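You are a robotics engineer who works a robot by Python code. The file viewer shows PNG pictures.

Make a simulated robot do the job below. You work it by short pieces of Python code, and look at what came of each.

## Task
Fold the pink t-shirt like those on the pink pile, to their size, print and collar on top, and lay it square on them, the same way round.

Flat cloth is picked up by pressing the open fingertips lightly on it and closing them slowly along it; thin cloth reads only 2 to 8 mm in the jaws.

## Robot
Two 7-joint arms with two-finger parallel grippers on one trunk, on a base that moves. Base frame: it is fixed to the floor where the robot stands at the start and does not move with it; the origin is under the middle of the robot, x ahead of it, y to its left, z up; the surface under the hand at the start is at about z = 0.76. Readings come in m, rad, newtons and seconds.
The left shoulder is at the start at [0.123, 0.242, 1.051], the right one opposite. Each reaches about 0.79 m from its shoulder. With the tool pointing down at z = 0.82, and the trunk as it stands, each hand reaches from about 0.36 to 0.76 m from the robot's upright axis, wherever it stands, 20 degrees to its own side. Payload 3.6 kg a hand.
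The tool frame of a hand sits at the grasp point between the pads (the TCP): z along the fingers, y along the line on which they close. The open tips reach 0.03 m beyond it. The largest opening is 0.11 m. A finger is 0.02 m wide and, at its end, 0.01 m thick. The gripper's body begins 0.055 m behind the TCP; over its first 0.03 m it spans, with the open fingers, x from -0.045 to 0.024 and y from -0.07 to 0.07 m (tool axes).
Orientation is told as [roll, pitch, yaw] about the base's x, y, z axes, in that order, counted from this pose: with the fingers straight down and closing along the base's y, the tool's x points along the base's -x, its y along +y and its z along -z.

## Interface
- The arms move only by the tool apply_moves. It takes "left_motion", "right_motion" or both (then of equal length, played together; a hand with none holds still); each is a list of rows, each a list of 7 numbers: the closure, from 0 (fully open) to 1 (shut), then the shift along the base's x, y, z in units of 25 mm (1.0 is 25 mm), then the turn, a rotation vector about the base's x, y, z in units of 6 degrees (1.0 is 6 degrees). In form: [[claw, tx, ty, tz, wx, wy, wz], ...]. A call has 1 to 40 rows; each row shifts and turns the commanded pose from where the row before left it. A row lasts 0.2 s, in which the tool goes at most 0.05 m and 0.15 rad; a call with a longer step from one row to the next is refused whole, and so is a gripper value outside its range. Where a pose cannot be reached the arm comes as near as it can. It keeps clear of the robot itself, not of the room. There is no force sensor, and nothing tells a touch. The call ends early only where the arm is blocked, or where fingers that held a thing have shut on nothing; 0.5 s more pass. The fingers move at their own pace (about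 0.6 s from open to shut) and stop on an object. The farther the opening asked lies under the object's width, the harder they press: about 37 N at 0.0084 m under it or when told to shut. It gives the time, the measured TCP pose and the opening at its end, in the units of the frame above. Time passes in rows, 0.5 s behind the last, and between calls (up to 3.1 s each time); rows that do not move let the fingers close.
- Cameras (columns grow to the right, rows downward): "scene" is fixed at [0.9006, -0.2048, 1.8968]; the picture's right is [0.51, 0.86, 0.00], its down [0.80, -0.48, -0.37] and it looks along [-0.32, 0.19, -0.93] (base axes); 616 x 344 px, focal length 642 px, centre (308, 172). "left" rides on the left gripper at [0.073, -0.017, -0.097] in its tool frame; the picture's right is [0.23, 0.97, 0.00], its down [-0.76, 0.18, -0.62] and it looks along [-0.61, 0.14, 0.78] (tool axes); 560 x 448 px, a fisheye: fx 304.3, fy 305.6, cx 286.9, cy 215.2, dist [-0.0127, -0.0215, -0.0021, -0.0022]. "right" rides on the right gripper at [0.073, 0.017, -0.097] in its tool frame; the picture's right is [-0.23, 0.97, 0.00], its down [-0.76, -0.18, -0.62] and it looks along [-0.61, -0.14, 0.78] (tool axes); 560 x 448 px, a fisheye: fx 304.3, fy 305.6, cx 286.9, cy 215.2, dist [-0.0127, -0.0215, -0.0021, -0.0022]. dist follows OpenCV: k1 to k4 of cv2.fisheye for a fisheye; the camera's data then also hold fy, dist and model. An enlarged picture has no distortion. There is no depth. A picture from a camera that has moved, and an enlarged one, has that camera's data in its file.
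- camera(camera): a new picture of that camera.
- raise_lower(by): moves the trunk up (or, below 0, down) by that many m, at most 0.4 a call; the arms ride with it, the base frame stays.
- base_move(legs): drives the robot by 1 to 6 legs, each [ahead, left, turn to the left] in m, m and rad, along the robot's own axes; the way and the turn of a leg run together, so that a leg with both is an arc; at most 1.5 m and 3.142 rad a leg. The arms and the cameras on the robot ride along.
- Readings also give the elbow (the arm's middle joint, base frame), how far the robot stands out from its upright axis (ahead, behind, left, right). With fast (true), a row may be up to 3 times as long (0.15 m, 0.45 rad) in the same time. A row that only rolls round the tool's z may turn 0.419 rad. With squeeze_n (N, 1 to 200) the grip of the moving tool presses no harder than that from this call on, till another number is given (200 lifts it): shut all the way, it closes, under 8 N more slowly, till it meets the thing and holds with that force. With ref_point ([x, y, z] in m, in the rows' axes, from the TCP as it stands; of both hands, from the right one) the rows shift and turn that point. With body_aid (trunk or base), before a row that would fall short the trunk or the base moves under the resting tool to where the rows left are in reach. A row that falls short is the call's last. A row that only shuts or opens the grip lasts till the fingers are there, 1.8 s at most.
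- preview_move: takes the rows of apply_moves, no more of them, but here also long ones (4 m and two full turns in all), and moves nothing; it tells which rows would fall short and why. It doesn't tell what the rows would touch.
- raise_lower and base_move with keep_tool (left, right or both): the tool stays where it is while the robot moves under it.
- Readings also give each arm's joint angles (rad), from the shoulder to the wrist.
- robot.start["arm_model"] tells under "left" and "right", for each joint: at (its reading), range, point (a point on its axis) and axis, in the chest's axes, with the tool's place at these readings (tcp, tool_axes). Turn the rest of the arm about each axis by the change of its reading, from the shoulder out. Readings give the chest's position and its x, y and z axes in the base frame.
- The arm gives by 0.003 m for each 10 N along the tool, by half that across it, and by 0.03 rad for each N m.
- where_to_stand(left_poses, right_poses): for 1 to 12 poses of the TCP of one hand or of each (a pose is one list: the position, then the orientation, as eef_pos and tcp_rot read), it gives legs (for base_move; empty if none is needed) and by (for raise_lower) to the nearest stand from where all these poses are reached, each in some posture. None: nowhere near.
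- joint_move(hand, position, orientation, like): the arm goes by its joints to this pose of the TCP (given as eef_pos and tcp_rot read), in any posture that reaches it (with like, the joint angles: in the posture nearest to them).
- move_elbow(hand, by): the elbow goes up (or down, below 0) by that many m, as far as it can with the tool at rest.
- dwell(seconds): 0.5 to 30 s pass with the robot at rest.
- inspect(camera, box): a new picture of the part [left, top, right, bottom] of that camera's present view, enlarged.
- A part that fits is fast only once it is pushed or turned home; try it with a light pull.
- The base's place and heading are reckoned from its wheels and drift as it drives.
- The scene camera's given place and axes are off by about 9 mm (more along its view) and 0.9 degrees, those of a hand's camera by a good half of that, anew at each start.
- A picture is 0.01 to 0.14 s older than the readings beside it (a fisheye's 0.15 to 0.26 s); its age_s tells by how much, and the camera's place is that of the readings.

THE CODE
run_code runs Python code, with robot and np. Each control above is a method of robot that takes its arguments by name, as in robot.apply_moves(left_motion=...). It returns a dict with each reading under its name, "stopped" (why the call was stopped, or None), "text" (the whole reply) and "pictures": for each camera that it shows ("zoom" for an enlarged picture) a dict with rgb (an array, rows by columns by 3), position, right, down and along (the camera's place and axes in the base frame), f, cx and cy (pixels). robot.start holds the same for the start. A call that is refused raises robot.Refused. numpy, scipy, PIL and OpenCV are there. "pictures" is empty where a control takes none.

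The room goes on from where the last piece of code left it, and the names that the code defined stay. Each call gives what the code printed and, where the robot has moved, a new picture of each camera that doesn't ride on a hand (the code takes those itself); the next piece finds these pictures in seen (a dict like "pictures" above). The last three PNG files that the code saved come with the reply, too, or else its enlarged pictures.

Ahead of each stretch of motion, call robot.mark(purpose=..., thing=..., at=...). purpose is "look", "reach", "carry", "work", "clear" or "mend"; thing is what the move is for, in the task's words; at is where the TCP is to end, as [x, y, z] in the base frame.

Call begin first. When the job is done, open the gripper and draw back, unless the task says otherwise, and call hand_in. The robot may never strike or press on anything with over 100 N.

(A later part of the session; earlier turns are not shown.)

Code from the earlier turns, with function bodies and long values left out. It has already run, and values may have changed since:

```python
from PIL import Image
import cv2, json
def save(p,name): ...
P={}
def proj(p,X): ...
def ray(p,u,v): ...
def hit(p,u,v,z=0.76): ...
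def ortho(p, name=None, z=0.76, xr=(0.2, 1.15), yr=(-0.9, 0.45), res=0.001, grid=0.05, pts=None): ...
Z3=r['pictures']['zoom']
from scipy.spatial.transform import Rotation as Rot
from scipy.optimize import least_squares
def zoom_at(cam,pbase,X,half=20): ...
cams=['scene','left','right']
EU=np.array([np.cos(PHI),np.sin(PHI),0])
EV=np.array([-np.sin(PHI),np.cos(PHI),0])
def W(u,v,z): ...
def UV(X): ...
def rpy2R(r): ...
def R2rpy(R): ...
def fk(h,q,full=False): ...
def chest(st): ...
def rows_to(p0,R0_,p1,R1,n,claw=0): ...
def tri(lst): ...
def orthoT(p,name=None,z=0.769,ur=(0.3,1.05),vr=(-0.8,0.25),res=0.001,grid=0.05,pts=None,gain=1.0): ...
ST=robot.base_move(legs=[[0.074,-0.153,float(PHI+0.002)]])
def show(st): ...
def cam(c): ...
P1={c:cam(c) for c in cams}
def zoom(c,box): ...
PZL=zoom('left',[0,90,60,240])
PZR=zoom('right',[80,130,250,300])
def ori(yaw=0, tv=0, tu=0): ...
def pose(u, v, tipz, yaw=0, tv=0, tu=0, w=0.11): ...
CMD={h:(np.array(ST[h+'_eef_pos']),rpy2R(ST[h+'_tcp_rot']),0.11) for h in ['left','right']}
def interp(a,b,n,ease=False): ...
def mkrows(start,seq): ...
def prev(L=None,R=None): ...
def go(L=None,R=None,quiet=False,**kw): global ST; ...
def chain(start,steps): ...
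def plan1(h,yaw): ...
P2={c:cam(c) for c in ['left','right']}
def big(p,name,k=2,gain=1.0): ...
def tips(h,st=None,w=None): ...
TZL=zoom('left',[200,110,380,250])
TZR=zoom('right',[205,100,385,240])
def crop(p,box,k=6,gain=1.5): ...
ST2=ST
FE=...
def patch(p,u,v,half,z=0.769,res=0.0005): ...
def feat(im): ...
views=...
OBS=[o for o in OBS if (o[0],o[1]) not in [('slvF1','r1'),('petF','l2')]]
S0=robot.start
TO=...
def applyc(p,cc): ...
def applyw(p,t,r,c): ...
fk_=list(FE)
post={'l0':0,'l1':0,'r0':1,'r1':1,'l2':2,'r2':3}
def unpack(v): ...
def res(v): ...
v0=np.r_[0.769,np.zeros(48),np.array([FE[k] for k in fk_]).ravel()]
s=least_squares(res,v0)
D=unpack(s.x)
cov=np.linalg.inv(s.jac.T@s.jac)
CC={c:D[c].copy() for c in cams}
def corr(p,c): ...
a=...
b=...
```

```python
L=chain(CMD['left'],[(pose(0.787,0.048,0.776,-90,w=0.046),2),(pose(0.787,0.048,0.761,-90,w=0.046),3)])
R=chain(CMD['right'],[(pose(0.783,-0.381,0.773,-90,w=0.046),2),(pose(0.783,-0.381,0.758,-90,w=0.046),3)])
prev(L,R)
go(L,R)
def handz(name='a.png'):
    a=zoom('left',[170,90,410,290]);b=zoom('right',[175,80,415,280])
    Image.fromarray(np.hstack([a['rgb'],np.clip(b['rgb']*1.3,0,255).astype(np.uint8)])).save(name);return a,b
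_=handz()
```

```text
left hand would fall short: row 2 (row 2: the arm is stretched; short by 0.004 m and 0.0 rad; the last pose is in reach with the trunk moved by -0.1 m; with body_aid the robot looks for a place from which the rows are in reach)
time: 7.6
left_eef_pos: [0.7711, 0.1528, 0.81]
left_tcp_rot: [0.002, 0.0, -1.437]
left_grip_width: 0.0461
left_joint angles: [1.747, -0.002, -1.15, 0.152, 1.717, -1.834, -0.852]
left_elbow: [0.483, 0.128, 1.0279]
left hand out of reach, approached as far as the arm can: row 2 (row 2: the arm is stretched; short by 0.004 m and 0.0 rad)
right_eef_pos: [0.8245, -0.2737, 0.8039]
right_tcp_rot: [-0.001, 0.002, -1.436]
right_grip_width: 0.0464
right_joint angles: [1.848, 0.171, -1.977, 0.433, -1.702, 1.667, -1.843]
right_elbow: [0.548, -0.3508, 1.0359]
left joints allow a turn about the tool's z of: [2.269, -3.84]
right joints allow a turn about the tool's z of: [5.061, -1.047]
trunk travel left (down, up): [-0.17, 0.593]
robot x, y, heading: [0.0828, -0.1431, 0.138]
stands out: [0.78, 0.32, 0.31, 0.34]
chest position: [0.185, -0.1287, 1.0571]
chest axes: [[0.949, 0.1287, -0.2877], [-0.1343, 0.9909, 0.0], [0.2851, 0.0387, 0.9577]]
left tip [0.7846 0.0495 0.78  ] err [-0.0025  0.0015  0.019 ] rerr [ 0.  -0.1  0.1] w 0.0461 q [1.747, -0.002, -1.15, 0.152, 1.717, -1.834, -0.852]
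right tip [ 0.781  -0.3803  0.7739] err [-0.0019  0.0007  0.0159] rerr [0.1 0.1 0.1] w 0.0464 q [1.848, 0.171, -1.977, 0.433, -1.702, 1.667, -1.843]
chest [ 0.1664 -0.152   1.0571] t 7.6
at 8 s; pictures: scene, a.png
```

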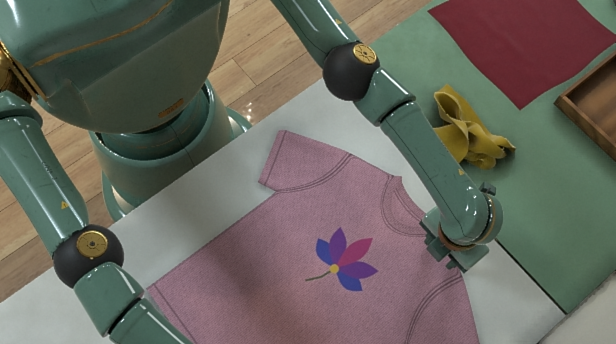

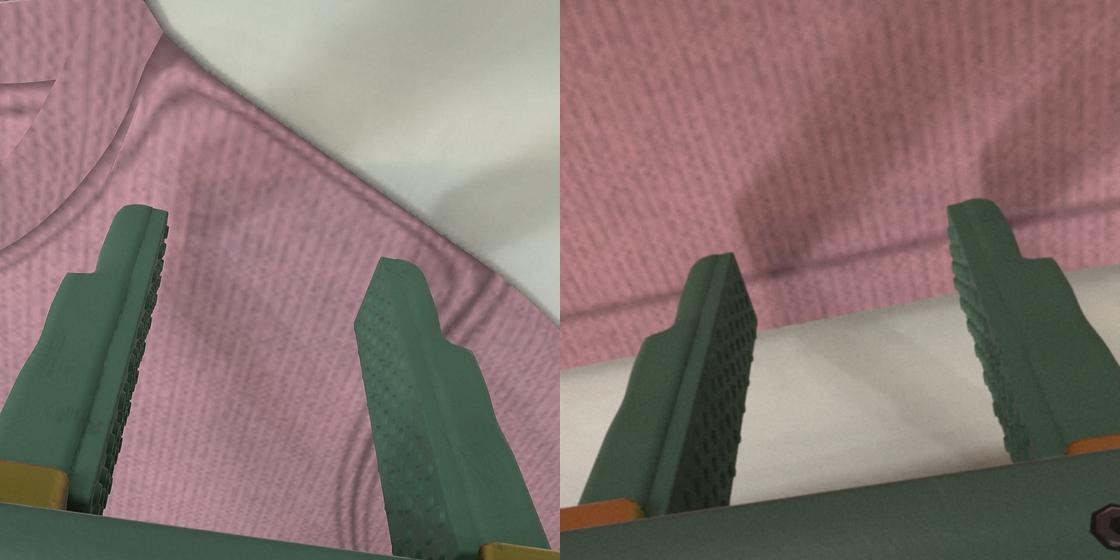

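```python
def sync():
    for h in ['left','right']: CMD[h]=(np.array(ST[h+'_eef_pos']),rpy2R(ST[h+'_tcp_rot']),CMD[h][2])
ST=robot.raise_lower(by=-0.05,keep_tool='both');show(ST);print(ST['chest axes'],ST['trunk travel left (down, up)'])
sync()
_go=go
def go(L=None,R=None,force=False,**kw):
    kk={}
    if L: kk['left_motion']=mkrows(CMD['left'],L)
    if R: kk['right_motion']=mkrows(CMD['right'],R)
    if not force and not kw.get('body_aid'):
        r=robot.preview_move(**kk)
        if 'every row is in reach' not in r['text']: raise RuntimeError(r['text'])
    return _go(L,R,**kw)
L=chain(CMD['left'],[(pose(0.787,0.048,0.761,-90,w=0.046),3)])
R=chain(CMD['right'],[(pose(0.783,-0.381,0.758,-90,w=0.046),3)])
go(L,R)
_=handz()
```

```text
left uvz [0.7855 0.0498 0.8096] rot [  0.    0.  -82.3] w 0.0461 q [1.787, -0.052, -1.147, 0.037, 1.71, -1.817, -0.915]
right uvz [ 0.7819 -0.3801  0.8038] rot [ -0.1   0.1 -82.3] w 0.0464 q [1.881, 0.199, -1.988, 0.499, -1.695, 1.66, -1.808]
base uv [ 0.0632 -0.1528] 7.906817572805362 chest [0.1879, -0.1285, 1.051] stopped None t 8.6
[[0.9467, 0.1284, -0.2955], [-0.1344, 0.9909, 0.0], [0.2928, 0.0397, 0.9553]] [-0.164, 0.599]
left tip [0.7858 0.0483 0.7677] err [-0.0015  0.0003  0.0067] rerr [ 0.1 -0.5  0.1] w 0.0459 q [1.733, 0.024, -1.187, 0.213, 1.744, -1.826, -0.824]
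right tip [ 0.7823 -0.3808  0.7616] err [-0.0008  0.0001  0.0036] rerr [ 0.1 -0.2  0.1] w 0.0464 q [1.843, 0.171, -1.984, 0.431, -1.689, 1.646, -1.836]
chest [ 0.1669 -0.1522  1.0514] t 9.6
at 10 s; pictures: scene, a.png
```

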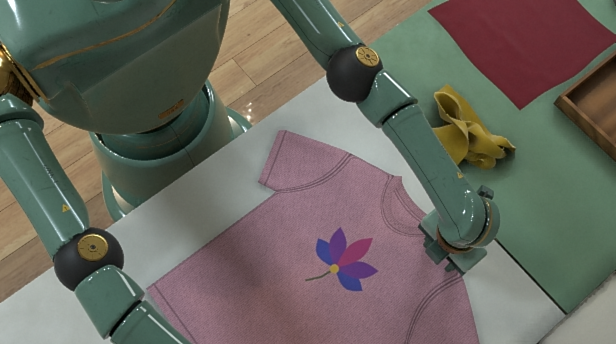

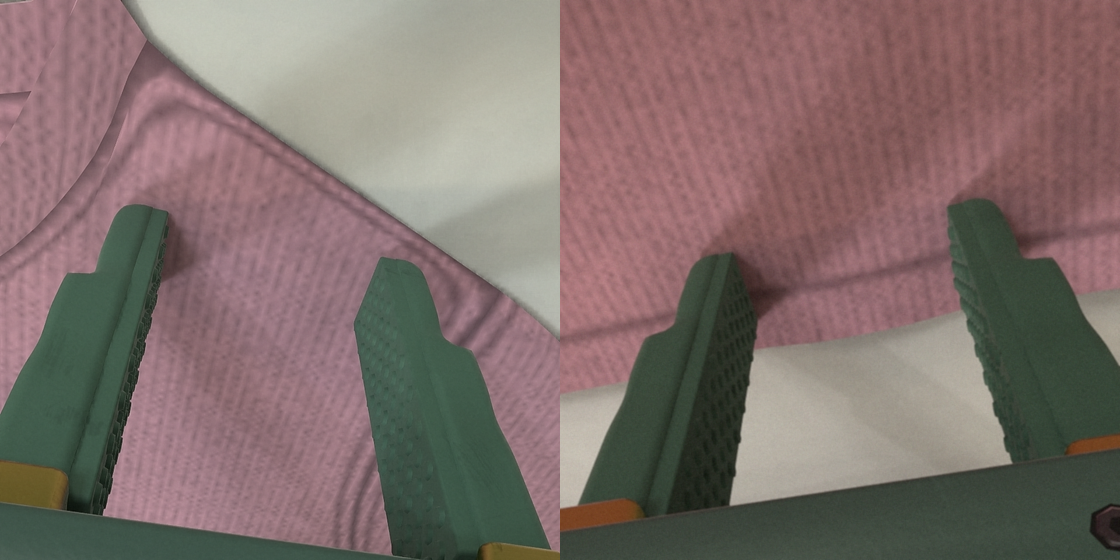

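```python
L=chain(CMD['left'],[(pose(0.787,0.048,0.7645,-90,w=0.042),1),(pose(0.787,0.048,0.7645,-90,w=0.0),7),(pose(0.787,0.048,0.7645,-90,w=0.0),1)])
R=chain(CMD['right'],[(pose(0.783,-0.381,0.7585,-90,w=0.042),1),(pose(0.783,-0.381,0.7585,-90,w=0.0),7),(pose(0.783,-0.381,0.7585,-90,w=0.0),1)])
go(L,R)
_=handz()
```

```text
left tip [0.785  0.0485 0.768 ] err [-0.002   0.0005  0.0035] rerr [0.  0.  0.2] w 0.0037 q [1.737, 0.021, -1.182, 0.208, 1.745, -1.838, -0.819]
right tip [ 0.7828 -0.3812  0.7618] err [-0.0003 -0.0001  0.0033] rerr [-0.1 -0.2 -0.1] w 0.0037 q [1.85, 0.178, -1.986, 0.45, -1.695, 1.642, -1.82]
chest [ 0.1679 -0.1521  1.051 ] t 13.1
at 13 s; pictures: scene, a.png
```

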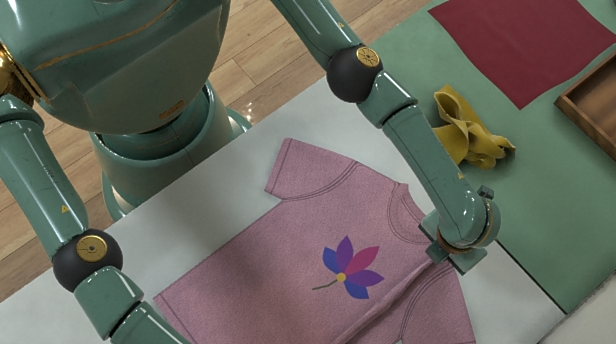

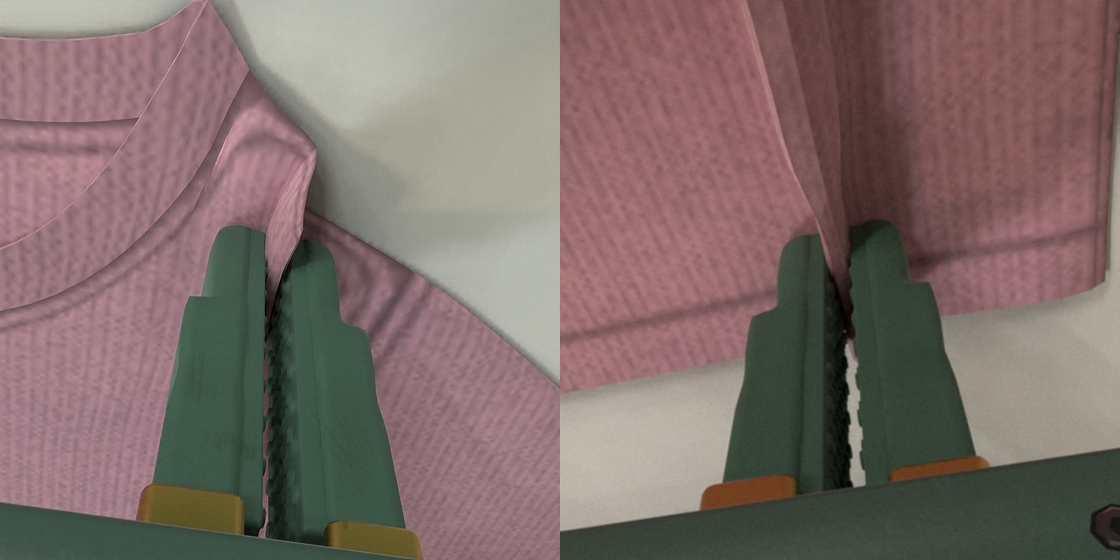

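```python
robot.mark(purpose='work',thing='pink t-shirt: turn it over with the first side folded',at=list(W(0.84,0.048,1.18)))
def both(steps,w=0.0):
    L=chain(CMD['left'],[(pose(u+0.003,0.049,z+0.005,-90,tv,w=w),n) for u,z,tv,n in steps])
    R=chain(CMD['right'],[(pose(u,-0.382,z,-90,tv,w=w),n) for u,z,tv,n in steps])
    return L,R
L,R=both([(0.781,0.79,3,2),(0.785,0.88,12,4),(0.80,0.99,25,4)])
go(L,R)
P3={c:cam(c) for c in ['left','right']}
big(P3['left'],'a.png');big(P3['right'],'b.png',gain=1.3)
```

```text
left tip [0.8017 0.0497 0.9946] err [-0.0011  0.0008 -0.0003] rerr [-0.2  0.3  0. ] w 0.0037 q [1.89, 0.377, -1.03, 1.082, 1.773, -2.101, -0.288]
right tip [ 0.7995 -0.3816  0.9897] err [-0.0005  0.0003 -0.0003] rerr [0.1 0.1 0.1] w 0.0037 q [2.316, 0.496, -1.913, 1.127, -1.852, 1.51, -1.401]
chest [ 0.169 -0.152  1.051] t 16.2
at 17 s; pictures: scene, a.png, b.png
```

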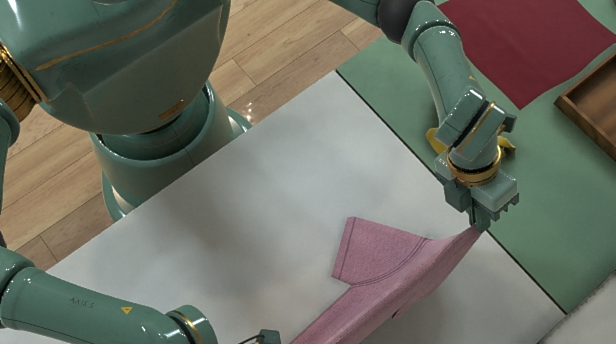

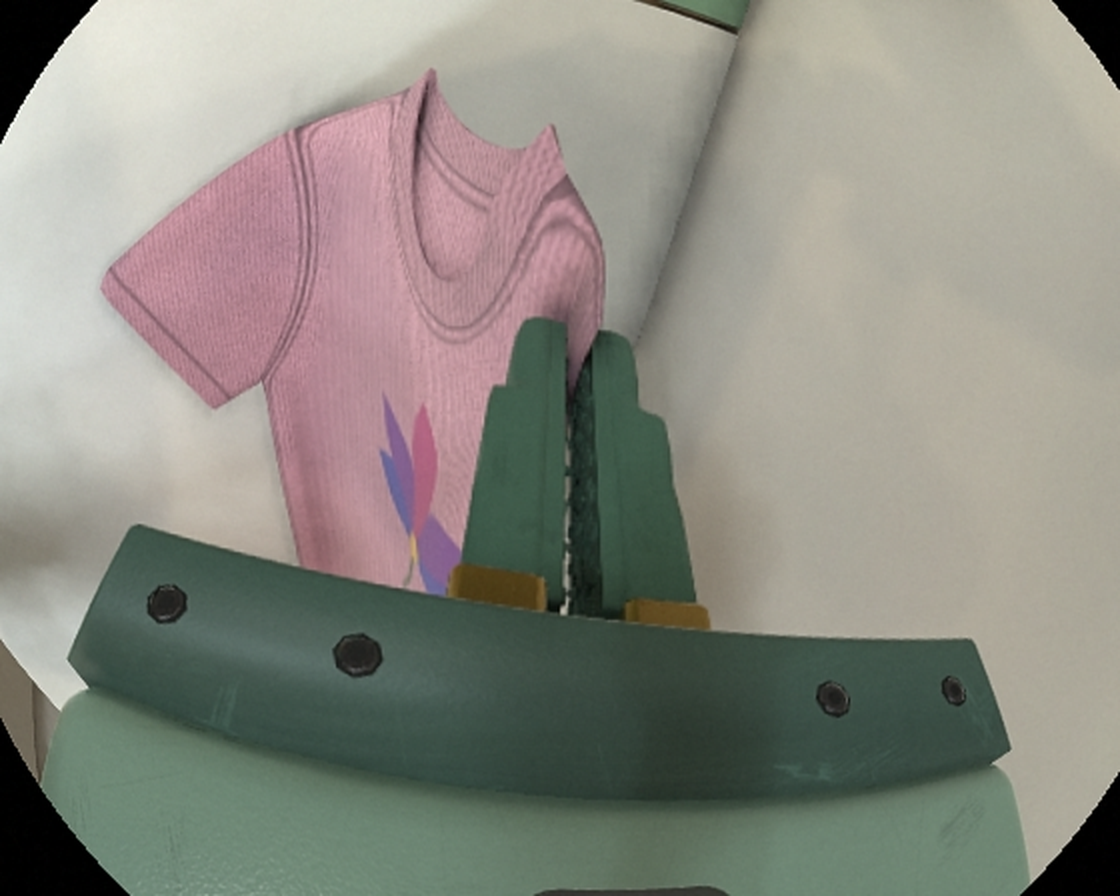

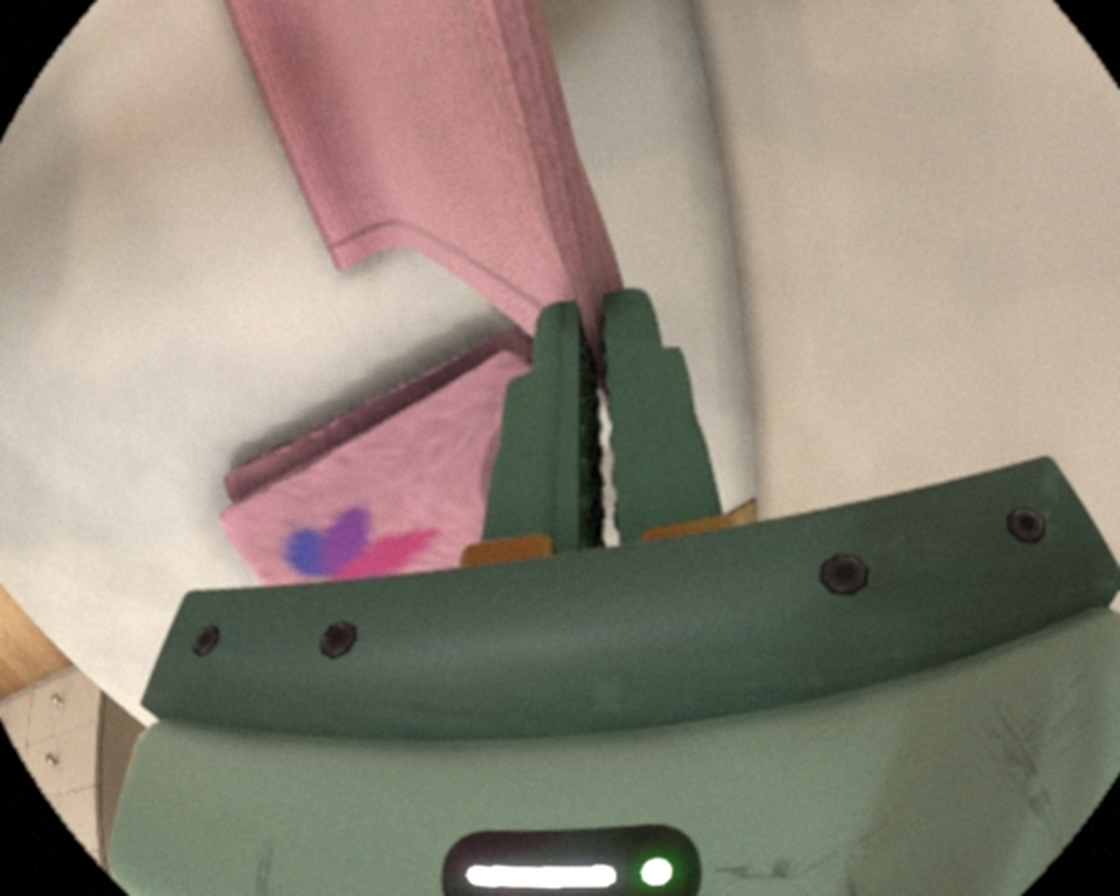

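```python
save(zoom('scene',[290,200,510,344]),'a.png')
a=zoom('right',[150,70,330,220]);save(a,'b.png')
```

```text
at 17 s; pictures: a.png, b.png
```

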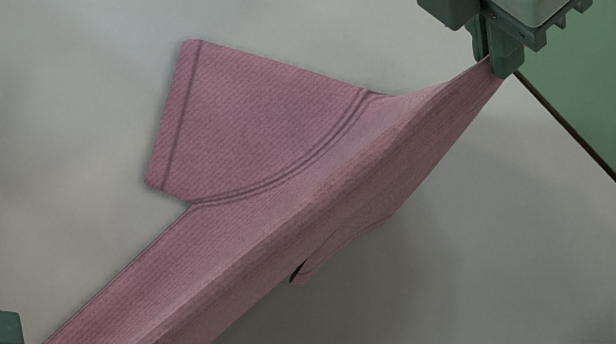

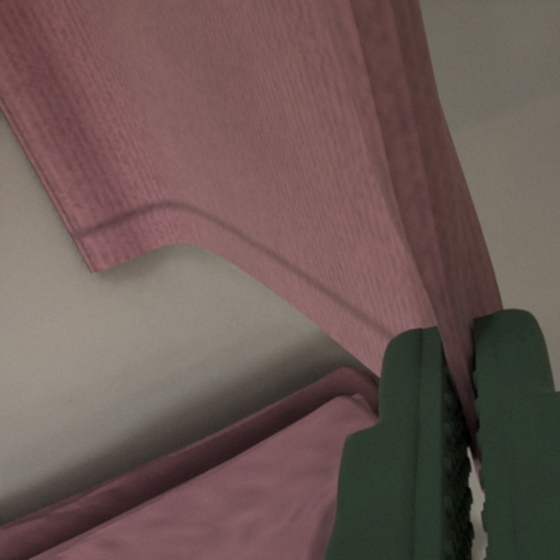

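```python
robot.mark(purpose='work',thing='pink t-shirt: fold both sides under',at=list(W(0.45,0.048,0.985)))
L,R=both([(0.785,1.07,25,3),(0.765,1.125,22,2),(0.745,1.138,20,2),(0.72,1.128,20,2),(0.58,1.03,15,7),(0.47,0.962,10,6),(0.455,0.955,10,2)])
go(L,R)
P4={c:cam(c) for c in cams}
big(P4['left'],'a.png');big(P4['right'],'b.png',gain=1.3)
orthoT(corr(P4['scene'],'scene'),'c.png',z=0.764,ur=(0.33,1.0),vr=(-0.5,0.2),res=0.0007)
```

```text
left tip [0.4561 0.0497 0.9604] err [-0.0018  0.0007  0.0005] rerr [-0.   0.3  0.2] w 0.0037 q [2.213, 0.962, -1.372, 2.41, 2.628, -2.131, 0.651]
right tip [ 0.4545 -0.382   0.9548] err [-0.0005  0.     -0.0001] rerr [-0.   0.1 -0.1] w 0.0037 q [2.615, 1.077, -1.829, 2.442, -1.801, 1.859, -0.834]
chest [ 0.1693 -0.1522  1.0502] t 22.1
at 23 s; pictures: scene, a.png, b.png, c.png
```

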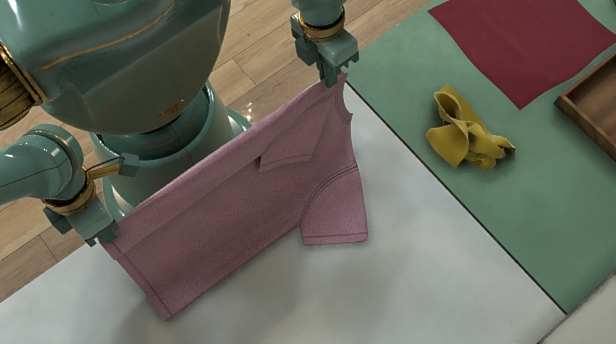

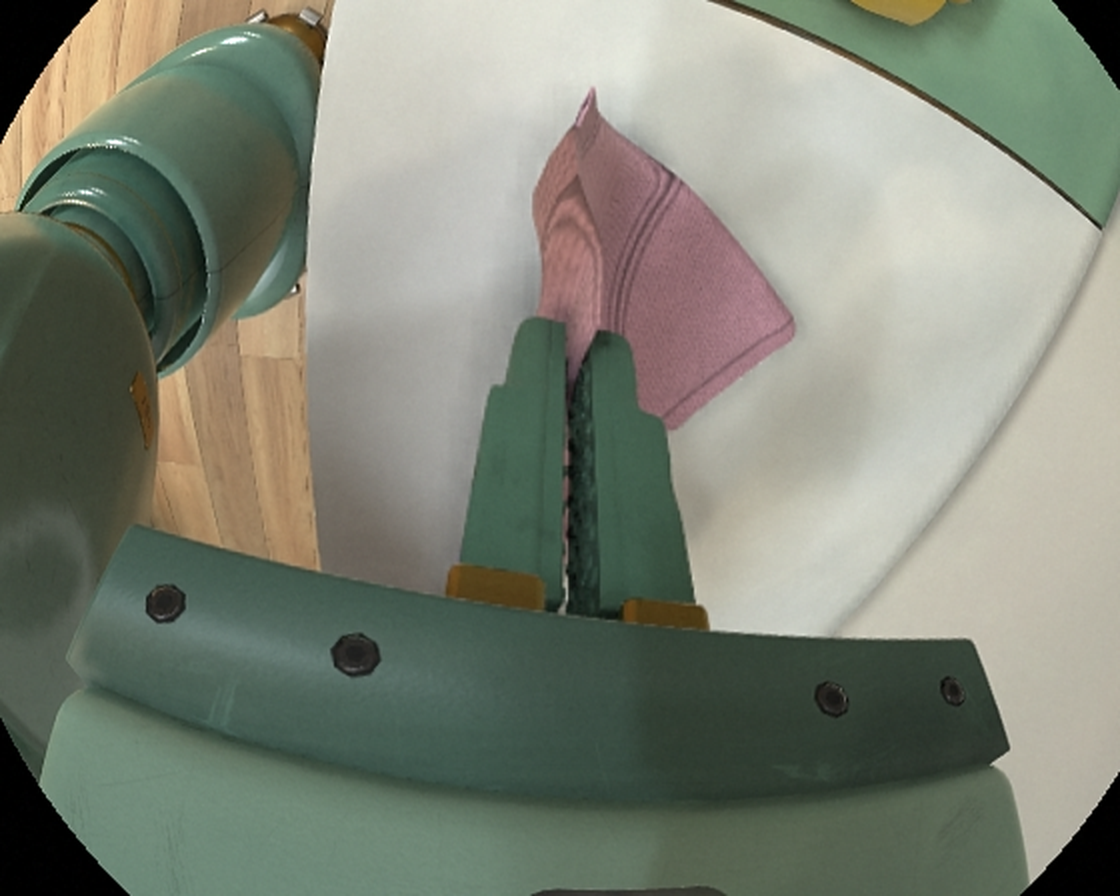

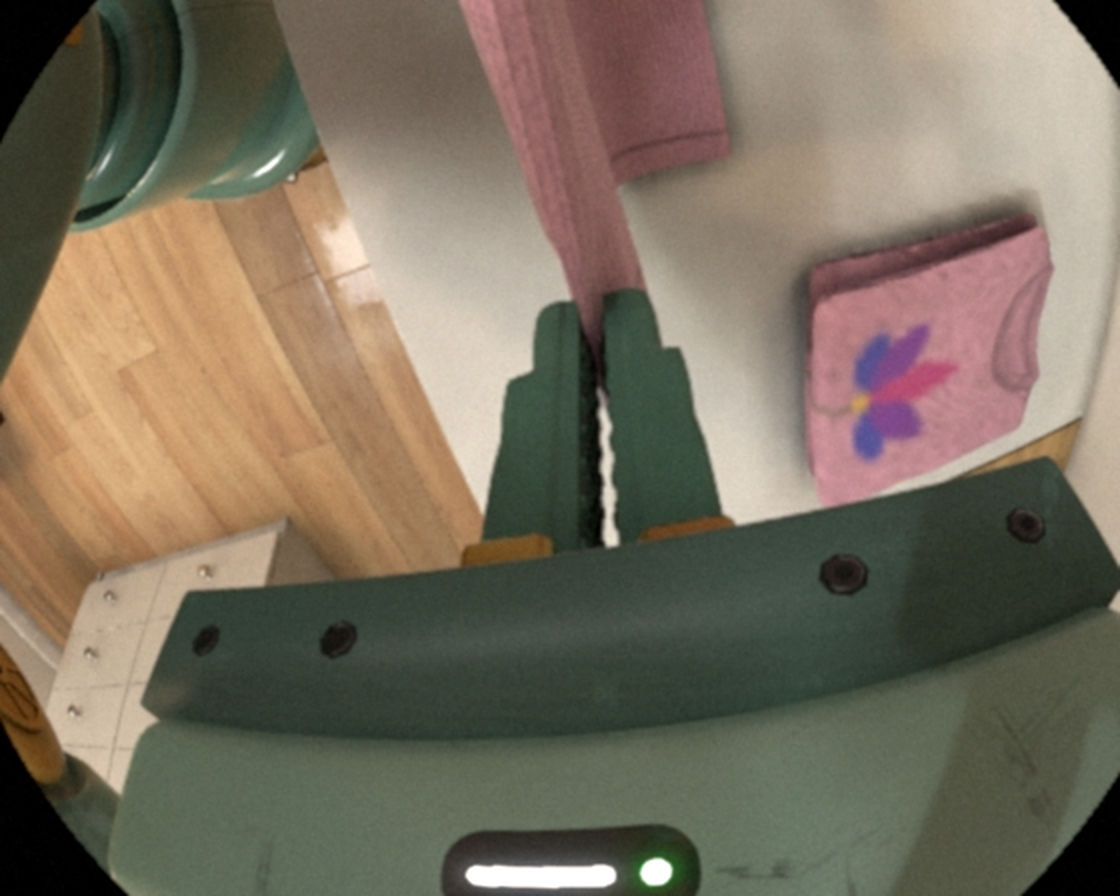

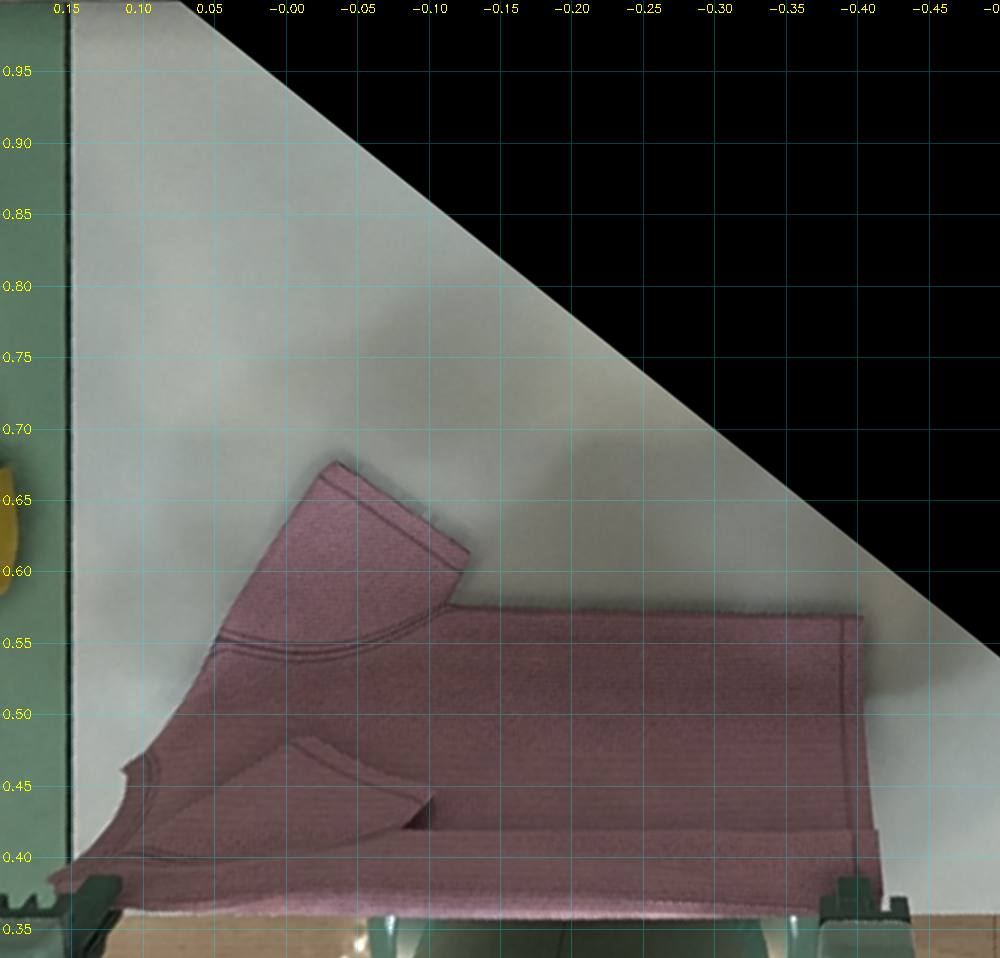

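```python
PILE_R=zoom('right',[390,90,540,260]);ST4=ST
orthoT(corr(PILE_R,'right'),'b.png',z=0.796,ur=(0.55,0.9),vr=(-0.75,-0.4),res=0.0004,grid=0.02,gain=1.1)
def both(steps,w=0.0,sk=0.0):
    L=chain(CMD['left'],[(pose(u+0.003+sk,0.049,z+0.005,-90,tv,w=w),n) for u,z,tv,n in steps])
    R=chain(CMD['right'],[(pose(u-sk,-0.382,z,-90,tv,w=w),n) for u,z,tv,n in steps])
    return L,R
robot.mark(purpose='work',thing='pink t-shirt: fold both sides under',at=list(W(0.68,0.048,0.805)))
L,R=both([(0.485,0.945,2,2),(0.512,0.922,-5,2),(0.59,0.853,-18,5),(0.645,0.795,-27,4),(0.66,0.778,-30,2)],sk=0.003)
go(L,R)
P5={c:cam(c) for c in cams}
a=P5['left']['rgb'];b=np.clip(P5['right']['rgb']*1.2,0,255).astype(np.uint8)
Image.fromarray(np.hstack([a,b])).save('a.png')
orthoT(corr(P5['scene'],'scene'),'c.png',z=0.768,ur=(0.4,0.8),vr=(-0.45,0.15),res=0.0005,grid=0.02)
```

```text
left tip [0.6636 0.0492 0.7828] err [-0.0024  0.0002 -0.0002] rerr [ 0.  -0.  -0.1] w 0.0036 q [1.737, 0.195, -1.539, 0.555, 2.714, -2.555, -0.159]
right tip [ 0.6559 -0.3823  0.7781] err [-0.0011 -0.0003  0.0001] rerr [-0.2  0.  -0.2] w 0.0037 q [1.934, 0.255, -2.215, 0.7, -1.611, 2.154, -1.998]
chest [ 0.1681 -0.1521  1.0519] t 26.3
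at 26 s; pictures: scene, b.png, a.png, c.png
```

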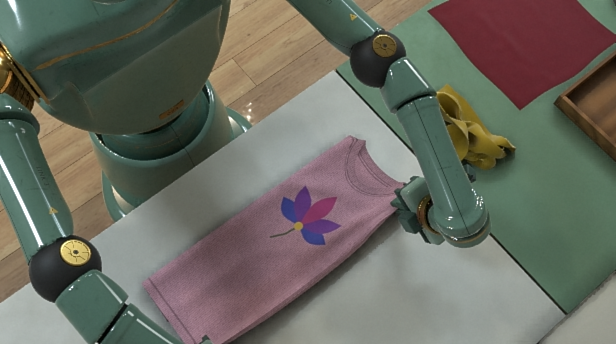

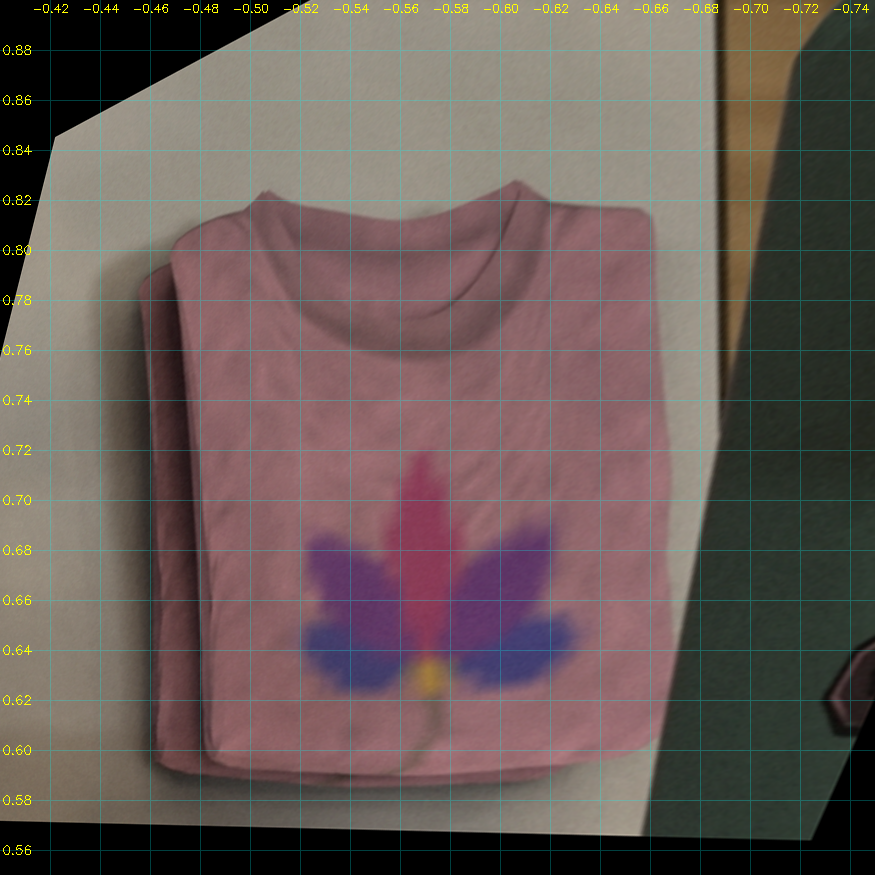

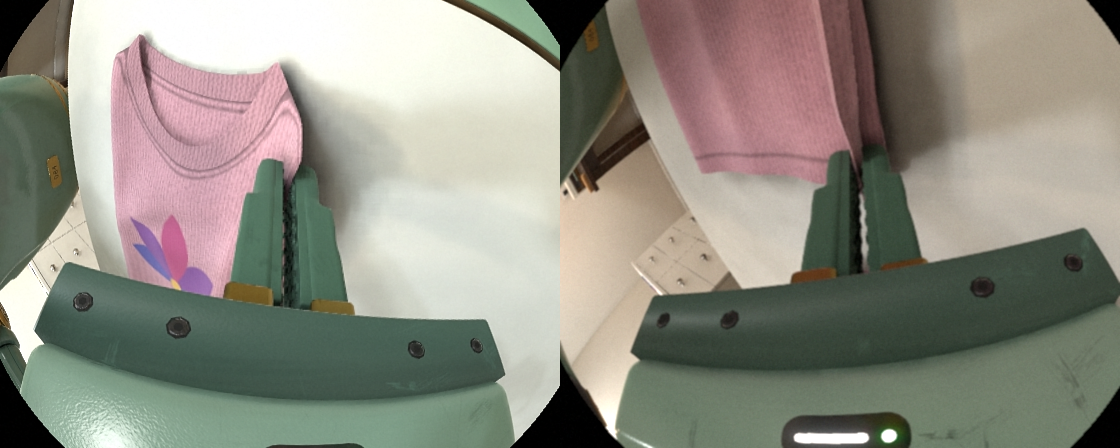

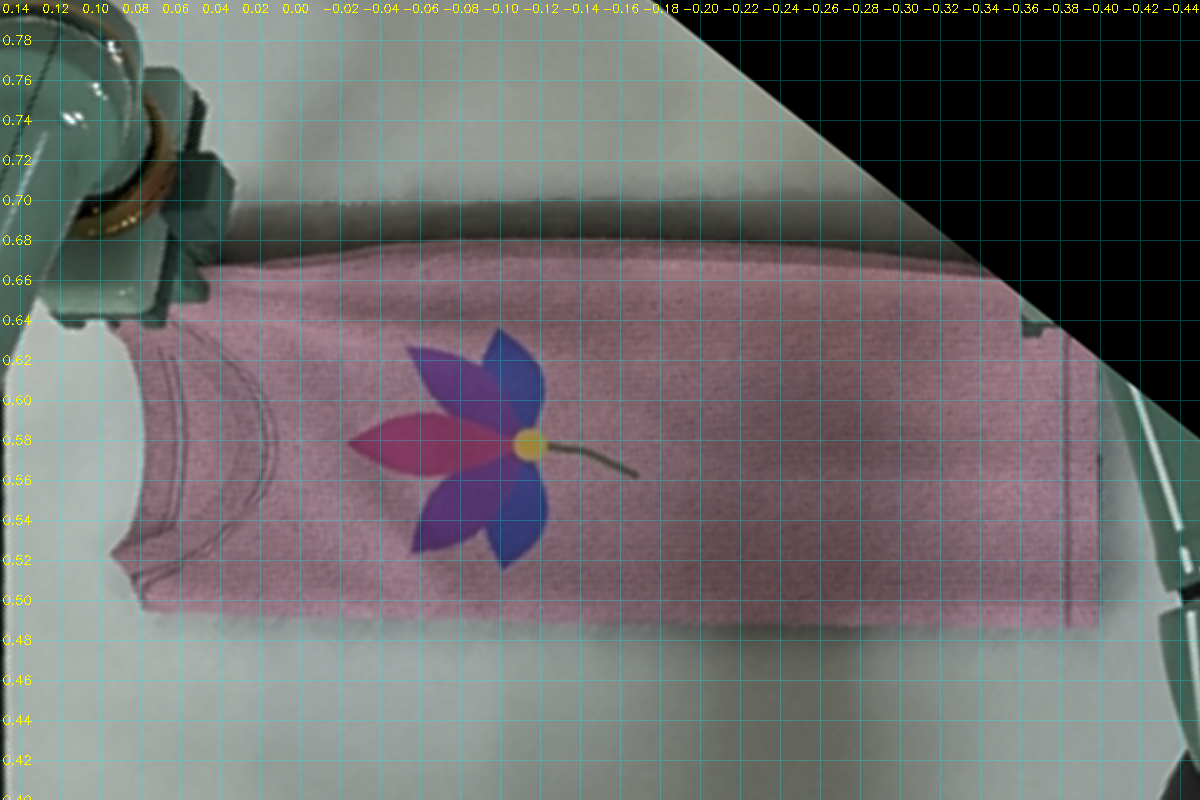

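```python
ims=[]
PV={'Z3':(Z3,'left'),'PZL':(PZL,'left'),'PZR':(PZR,'right'),'PR':(PILE_R,'right')}
for n,(p,c) in PV.items():
    ims.append(orthoT(corr(p,c),z=0.792,ur=(0.57,0.87),vr=(-0.72,-0.44),res=0.0005,grid=0.02,gain=1.0 if c=='left' else 1.25)[:600,:560])
Image.fromarray(np.vstack([np.hstack(ims[:2]),np.hstack(ims[2:])])).save('a.png')
for n,(p,c) in PV.items(): print(n,UV(corr(p,c)['position']))
save(zoom('scene',[130,120,430,344]),'b.png')
```

```text
Z3 [0.4446 0.0425 1.1752]
PZL [ 0.4972 -0.0509  1.175 ]
PZR [ 0.4401 -0.408   1.0985]
PR [ 0.4444 -0.3128  1.0814]
at 26 s; pictures: a.png, b.png
```

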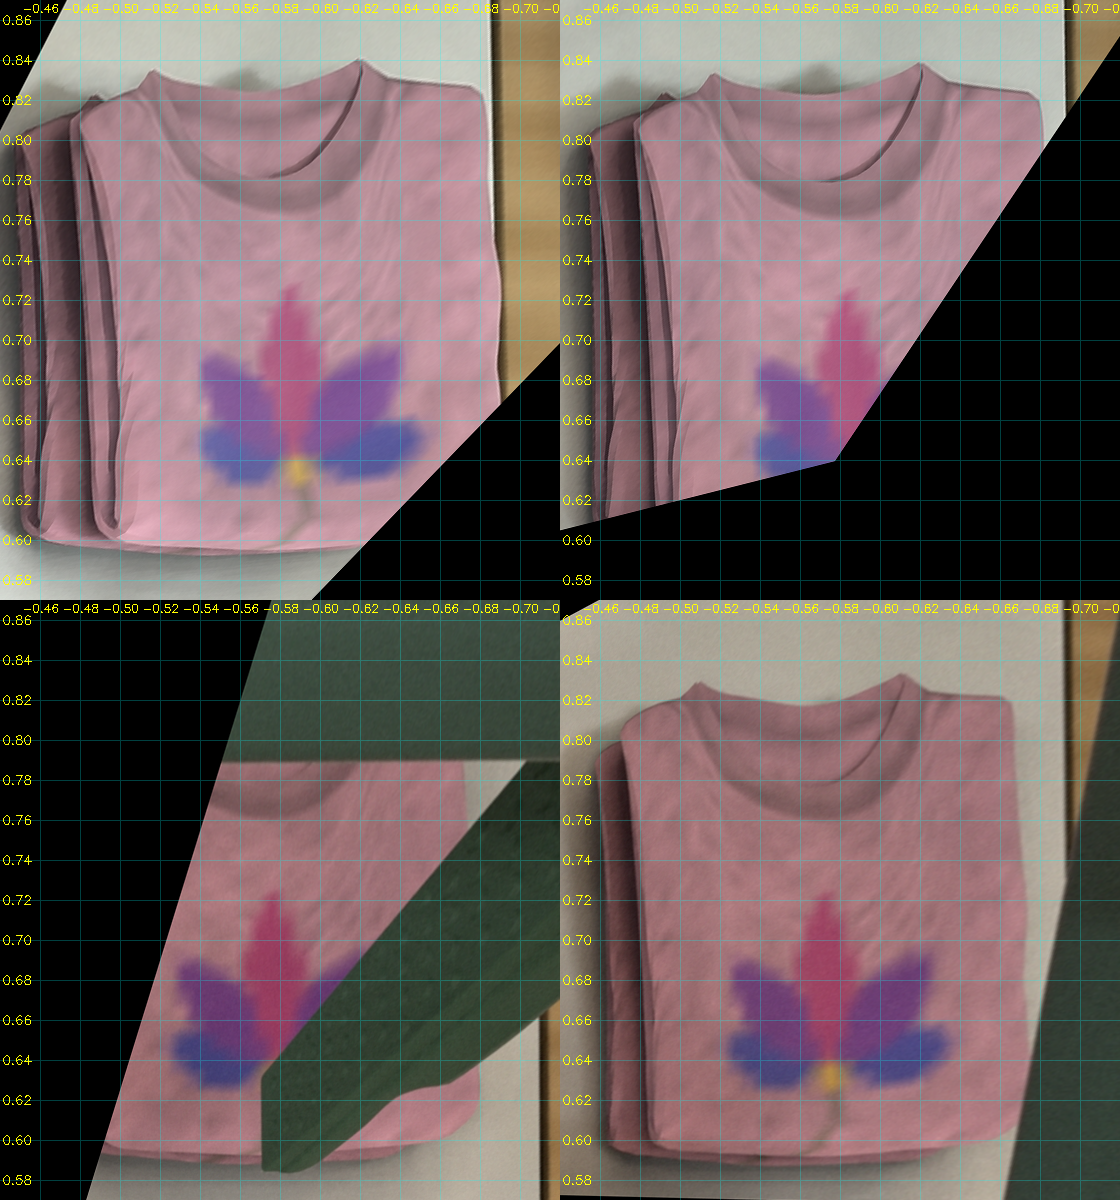

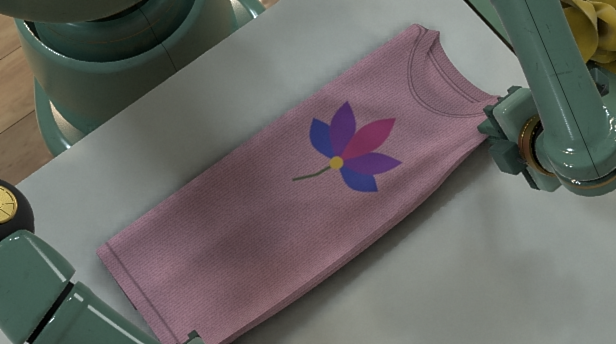

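```python
robot.mark(purpose='clear',thing='pink t-shirt: let go of the side fold',at=list(W(0.68,0.048,0.86)))
L=chain(CMD['left'],[(pose(0.666,0.049,0.783,-90,-30,w=0.02),1),(pose(0.681,0.049,0.806,-90,-22,w=0.055),3),(pose(0.675,0.04,0.84,-85,-10,w=0.055),2)])
R=chain(CMD['right'],[(pose(0.657,-0.382,0.778,-90,-30,w=0.02),1),(pose(0.674,-0.382,0.801,-90,-22,w=0.055),3),(pose(0.672,-0.375,0.835,-95,-10,w=0.055),2)])
go(L,R)
P6={c:cam(c) for c in cams}
a=P6['left']['rgb'];b=np.clip(P6['right']['rgb']*1.2,0,255).astype(np.uint8)
Image.fromarray(np.hstack([a,b])).save('a.png')
SZ=zoom('scene',[130,120,430,344])
orthoT(corr(SZ,'scene'),'c.png',z=0.768,ur=(0.4,0.8),vr=(-0.45,0.15),res=0.0005,grid=0.02)
```

```text
left tip [0.6733 0.0402 0.8401] err [-0.0016  0.0001  0.0001] rerr [ 0.2  0.1 -0.2] w 0.0546 q [1.829, 0.478, -1.461, 1.208, 2.412, -2.224, 0.044]
right tip [ 0.6714 -0.3749  0.8348] err [-0.0006  0.0001 -0.0001] rerr [-0.1 -0.2 -0.3] w 0.0547 q [2.142, 0.508, -2.047, 1.248, -1.679, 1.777, -1.403]
chest [ 0.1685 -0.1522  1.0518] t 28.4
at 28 s; pictures: scene, a.png, c.png
```

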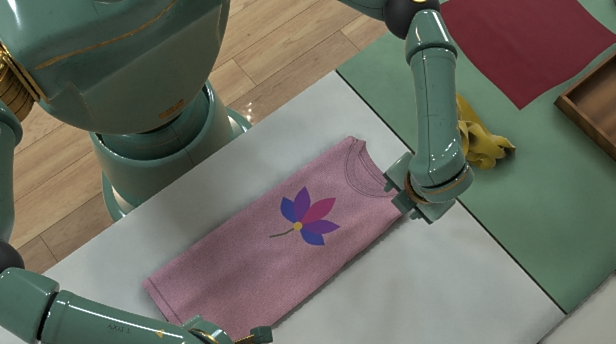

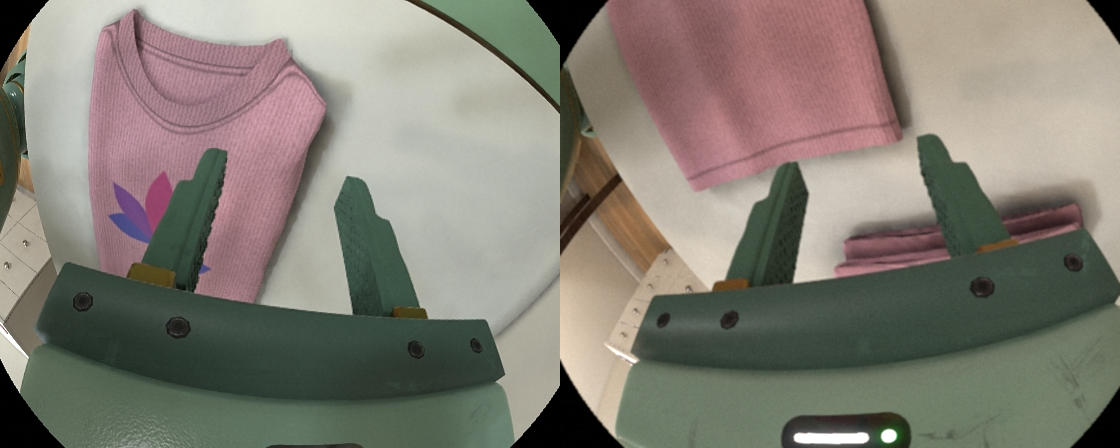

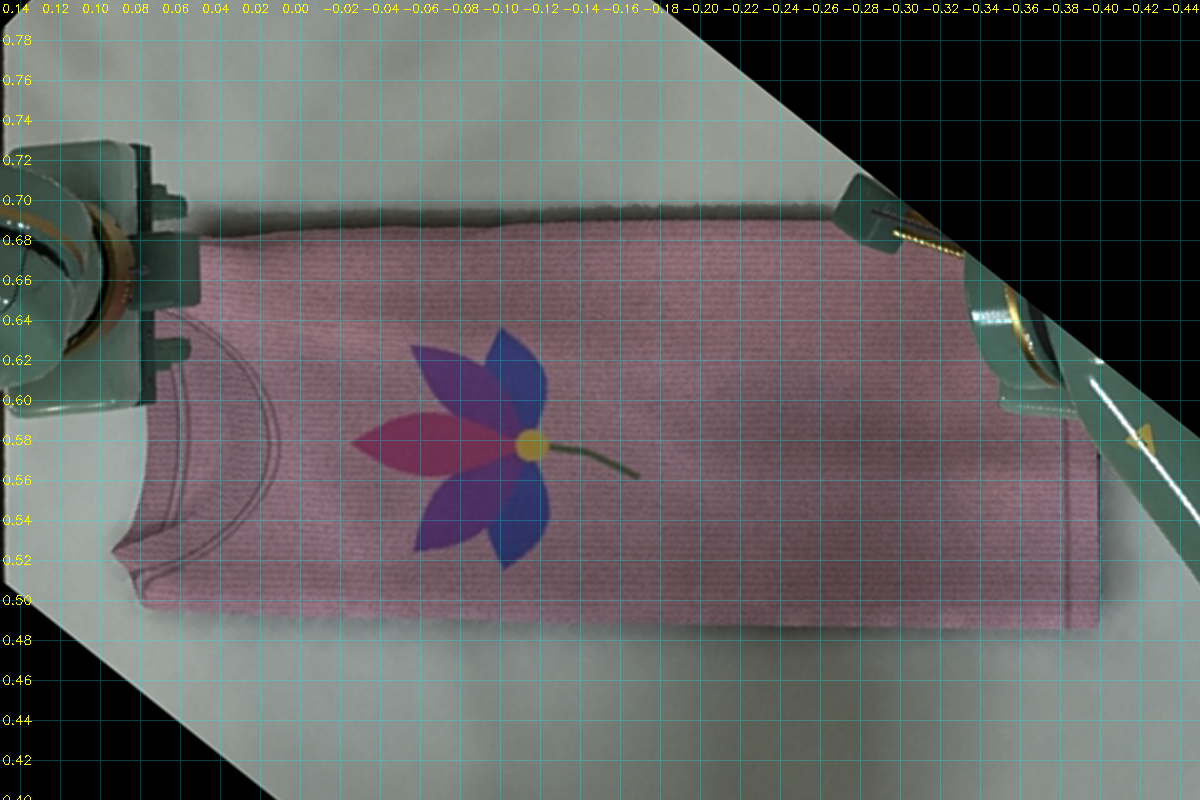

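```python
def pair(cu,cv,z,ang,tv=0,w=0.0,half=0.081,dzl=0.0):
    # ang 0: left hand near, right hand far; ang -90: left hand on the left
    d=np.array([np.cos(np.radians(ang)),np.sin(np.radians(ang))])
    return pose(cu-half*d[0],cv-half*d[1],z+dzl,ang,tv,w=w),pose(cu+half*d[0],cv+half*d[1],z,ang-180,tv,w=w)
def pairpath(s0,steps):
    L=[];R=[];a=np.array(s0,float)
    for b,n in steps:
        b=np.array(b,float)
        for i in range(1,n+1):
            l,r=pair(*(a+(b-a)*i/n));L.append(l);R.append(r)
        a=b
    return L,R
l0,r0=pair(0.589,-0.163,0.80,0)
LA=interp(CMD['left'],l0,11);RA=interp(CMD['right'],r0,11)
L,R=pairpath((0.589,-0.163,0.80,0,0),[((0.589,-0.163,0.765,0,0),1),((0.589,-0.13,1.06,0,0),7),((0.589,-0.153,1.06,-90,0),11),((0.76,-0.153,1.06,-90,40),5),((0.61,-0.153,0.815,-90,35),5)])
prev(LA+L,RA+R)
orthoT(corr(P6['right'],'right'),'a.png',z=0.768,ur=(0.45,0.75),vr=(-0.45,-0.2),res=0.0005,grid=0.02)
```

```text
left hand would fall short: row 19, 20, 21, 22, 23, 24, 25, 26, 27, 28, 29, 30 (row 19: joint 5 at its end (1 is at the shoulder); short by 0.012 m and 0.0 rad; another posture of the arm reaches the last pose; with body_aid the robot looks for a place from which the rows are in reach)
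at 28 s; pictures: scene, a.png
```

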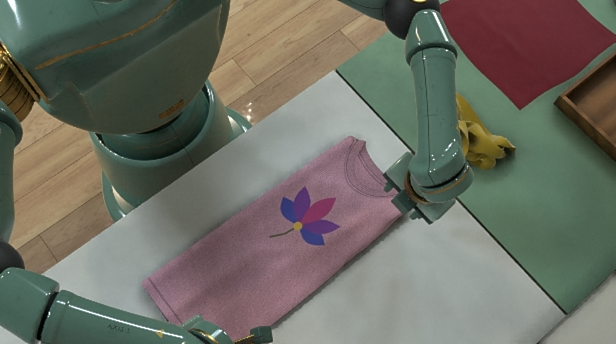

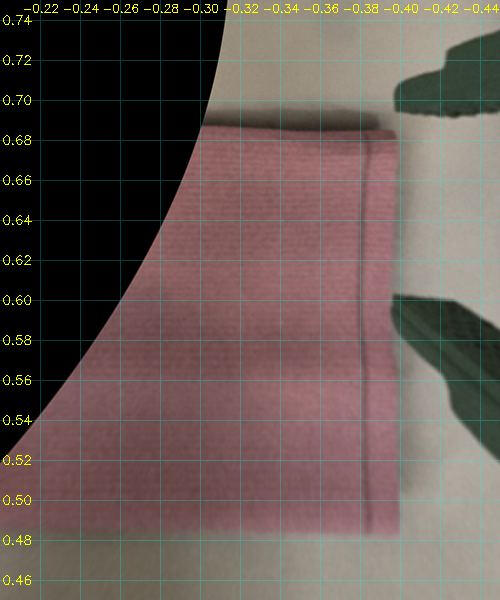

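```python
def pair(cu,cv,z,ang,t=0,w=0.0,half=0.081,dzl=0.0):
    # t: tilt about the line between the hands (fingers point to the collar side)
    a=np.radians(ang);d=np.array([np.cos(a),np.sin(a)]);ax=d[0]*EU+d[1]*EV
    Rt=Rot.from_rotvec(ax*np.radians(t)).as_matrix();out=[]
    for sg,yaw,dz in [(-1,ang,dzl),(1,ang-180,0)]:
        Rm=Rt@ori(yaw);out.append((W(cu+sg*half*d[0],cv+sg*half*d[1],z+dz)-0.03*Rm[:,2],Rm,w))
    return out
for steps in [
 [((0.589,-0.163,0.765,0,0),1),((0.595,-0.12,0.98,0,0),5),((0.62,-0.11,1.04,-15,0),3),((0.72,-0.153,1.06,-90,35),11),((0.76,-0.153,1.06,-90,40),2),((0.61,-0.153,0.815,-90,35),6)],
 [((0.589,-0.163,0.765,0,0),1),((0.589,-0.13,0.96,0,0),5),((0.60,-0.12,1.02,-8,0),3),((0.72,-0.153,1.06,-90,35),11),((0.76,-0.153,1.06,-90,40),2),((0.61,-0.153,0.815,-90,35),6)],
 ]:
    L,R=pairpath((0.589,-0.163,0.80,0,0),steps)
    prev(LA+L,RA+R)
```

```text
right hand would fall short: row 20 (row 20: joint 2 at its end (1 is at the shoulder); short by 0.016 m and 0.07 rad; another posture of the arm reaches the last pose; with body_aid the robot looks for a place from which the rows are in reach)
every row is in reach
at 28 s; pictures: scene
```

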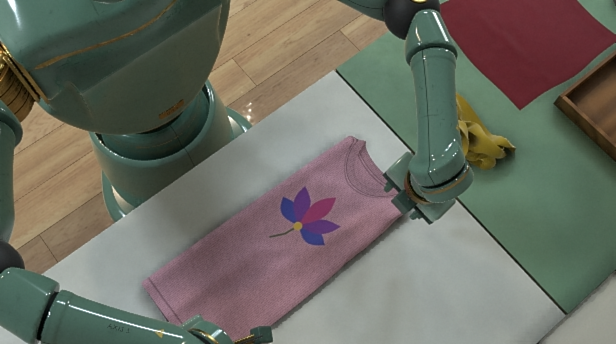

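```python
robot.mark(purpose='reach',thing='pink t-shirt: both edges at the half fold',at=list(W(0.508,-0.163,0.795)))
l0,r0=pair(0.589,-0.163,0.805,0,w=0.052)
LA=interp(CMD['left'],l0,13,True);RA=interp(CMD['right'],r0,13,True)
go(LA,RA)
P7={c:cam(c) for c in ['left','right']}
a=P7['left']['rgb'];b=np.clip(P7['right']['rgb']*1.2,0,255).astype(np.uint8)
Image.fromarray(np.hstack([a,b])).save('a.png')
a=orthoT(corr(P7['left'],'left'),z=0.771,ur=(0.44,0.74),vr=(-0.42,0.12),res=0.0005,grid=0.02,pts=[UV(t) for t in tips('left')],gain=1.2)
b=orthoT(corr(P7['right'],'right'),z=0.768,ur=(0.44,0.74),vr=(-0.42,0.12),res=0.0005,grid=0.02,pts=[UV(t) for t in tips('right')],gain=1.4)
Image.fromarray(np.vstack([a,b])).save('b.png')
```

```text
left tip [ 0.5066 -0.1633  0.8042] err [-0.0014 -0.0002 -0.0008] rerr [-0.1 -0.  -0.2] w 0.0517 q [2.046, 0.18, -1.815, 1.854, 2.145, -1.574, 2.1]
right tip [ 0.6693 -0.1632  0.8048] err [-0.0007 -0.0004 -0.0002] rerr [ 0.3  0.  -0.1] w 0.0517 q [2.004, 0.091, -1.871, 1.168, -1.813, 1.621, 0.552]
chest [ 0.169  -0.1521  1.051 ] t 31.5
at 32 s; pictures: scene, a.png, b.png
```

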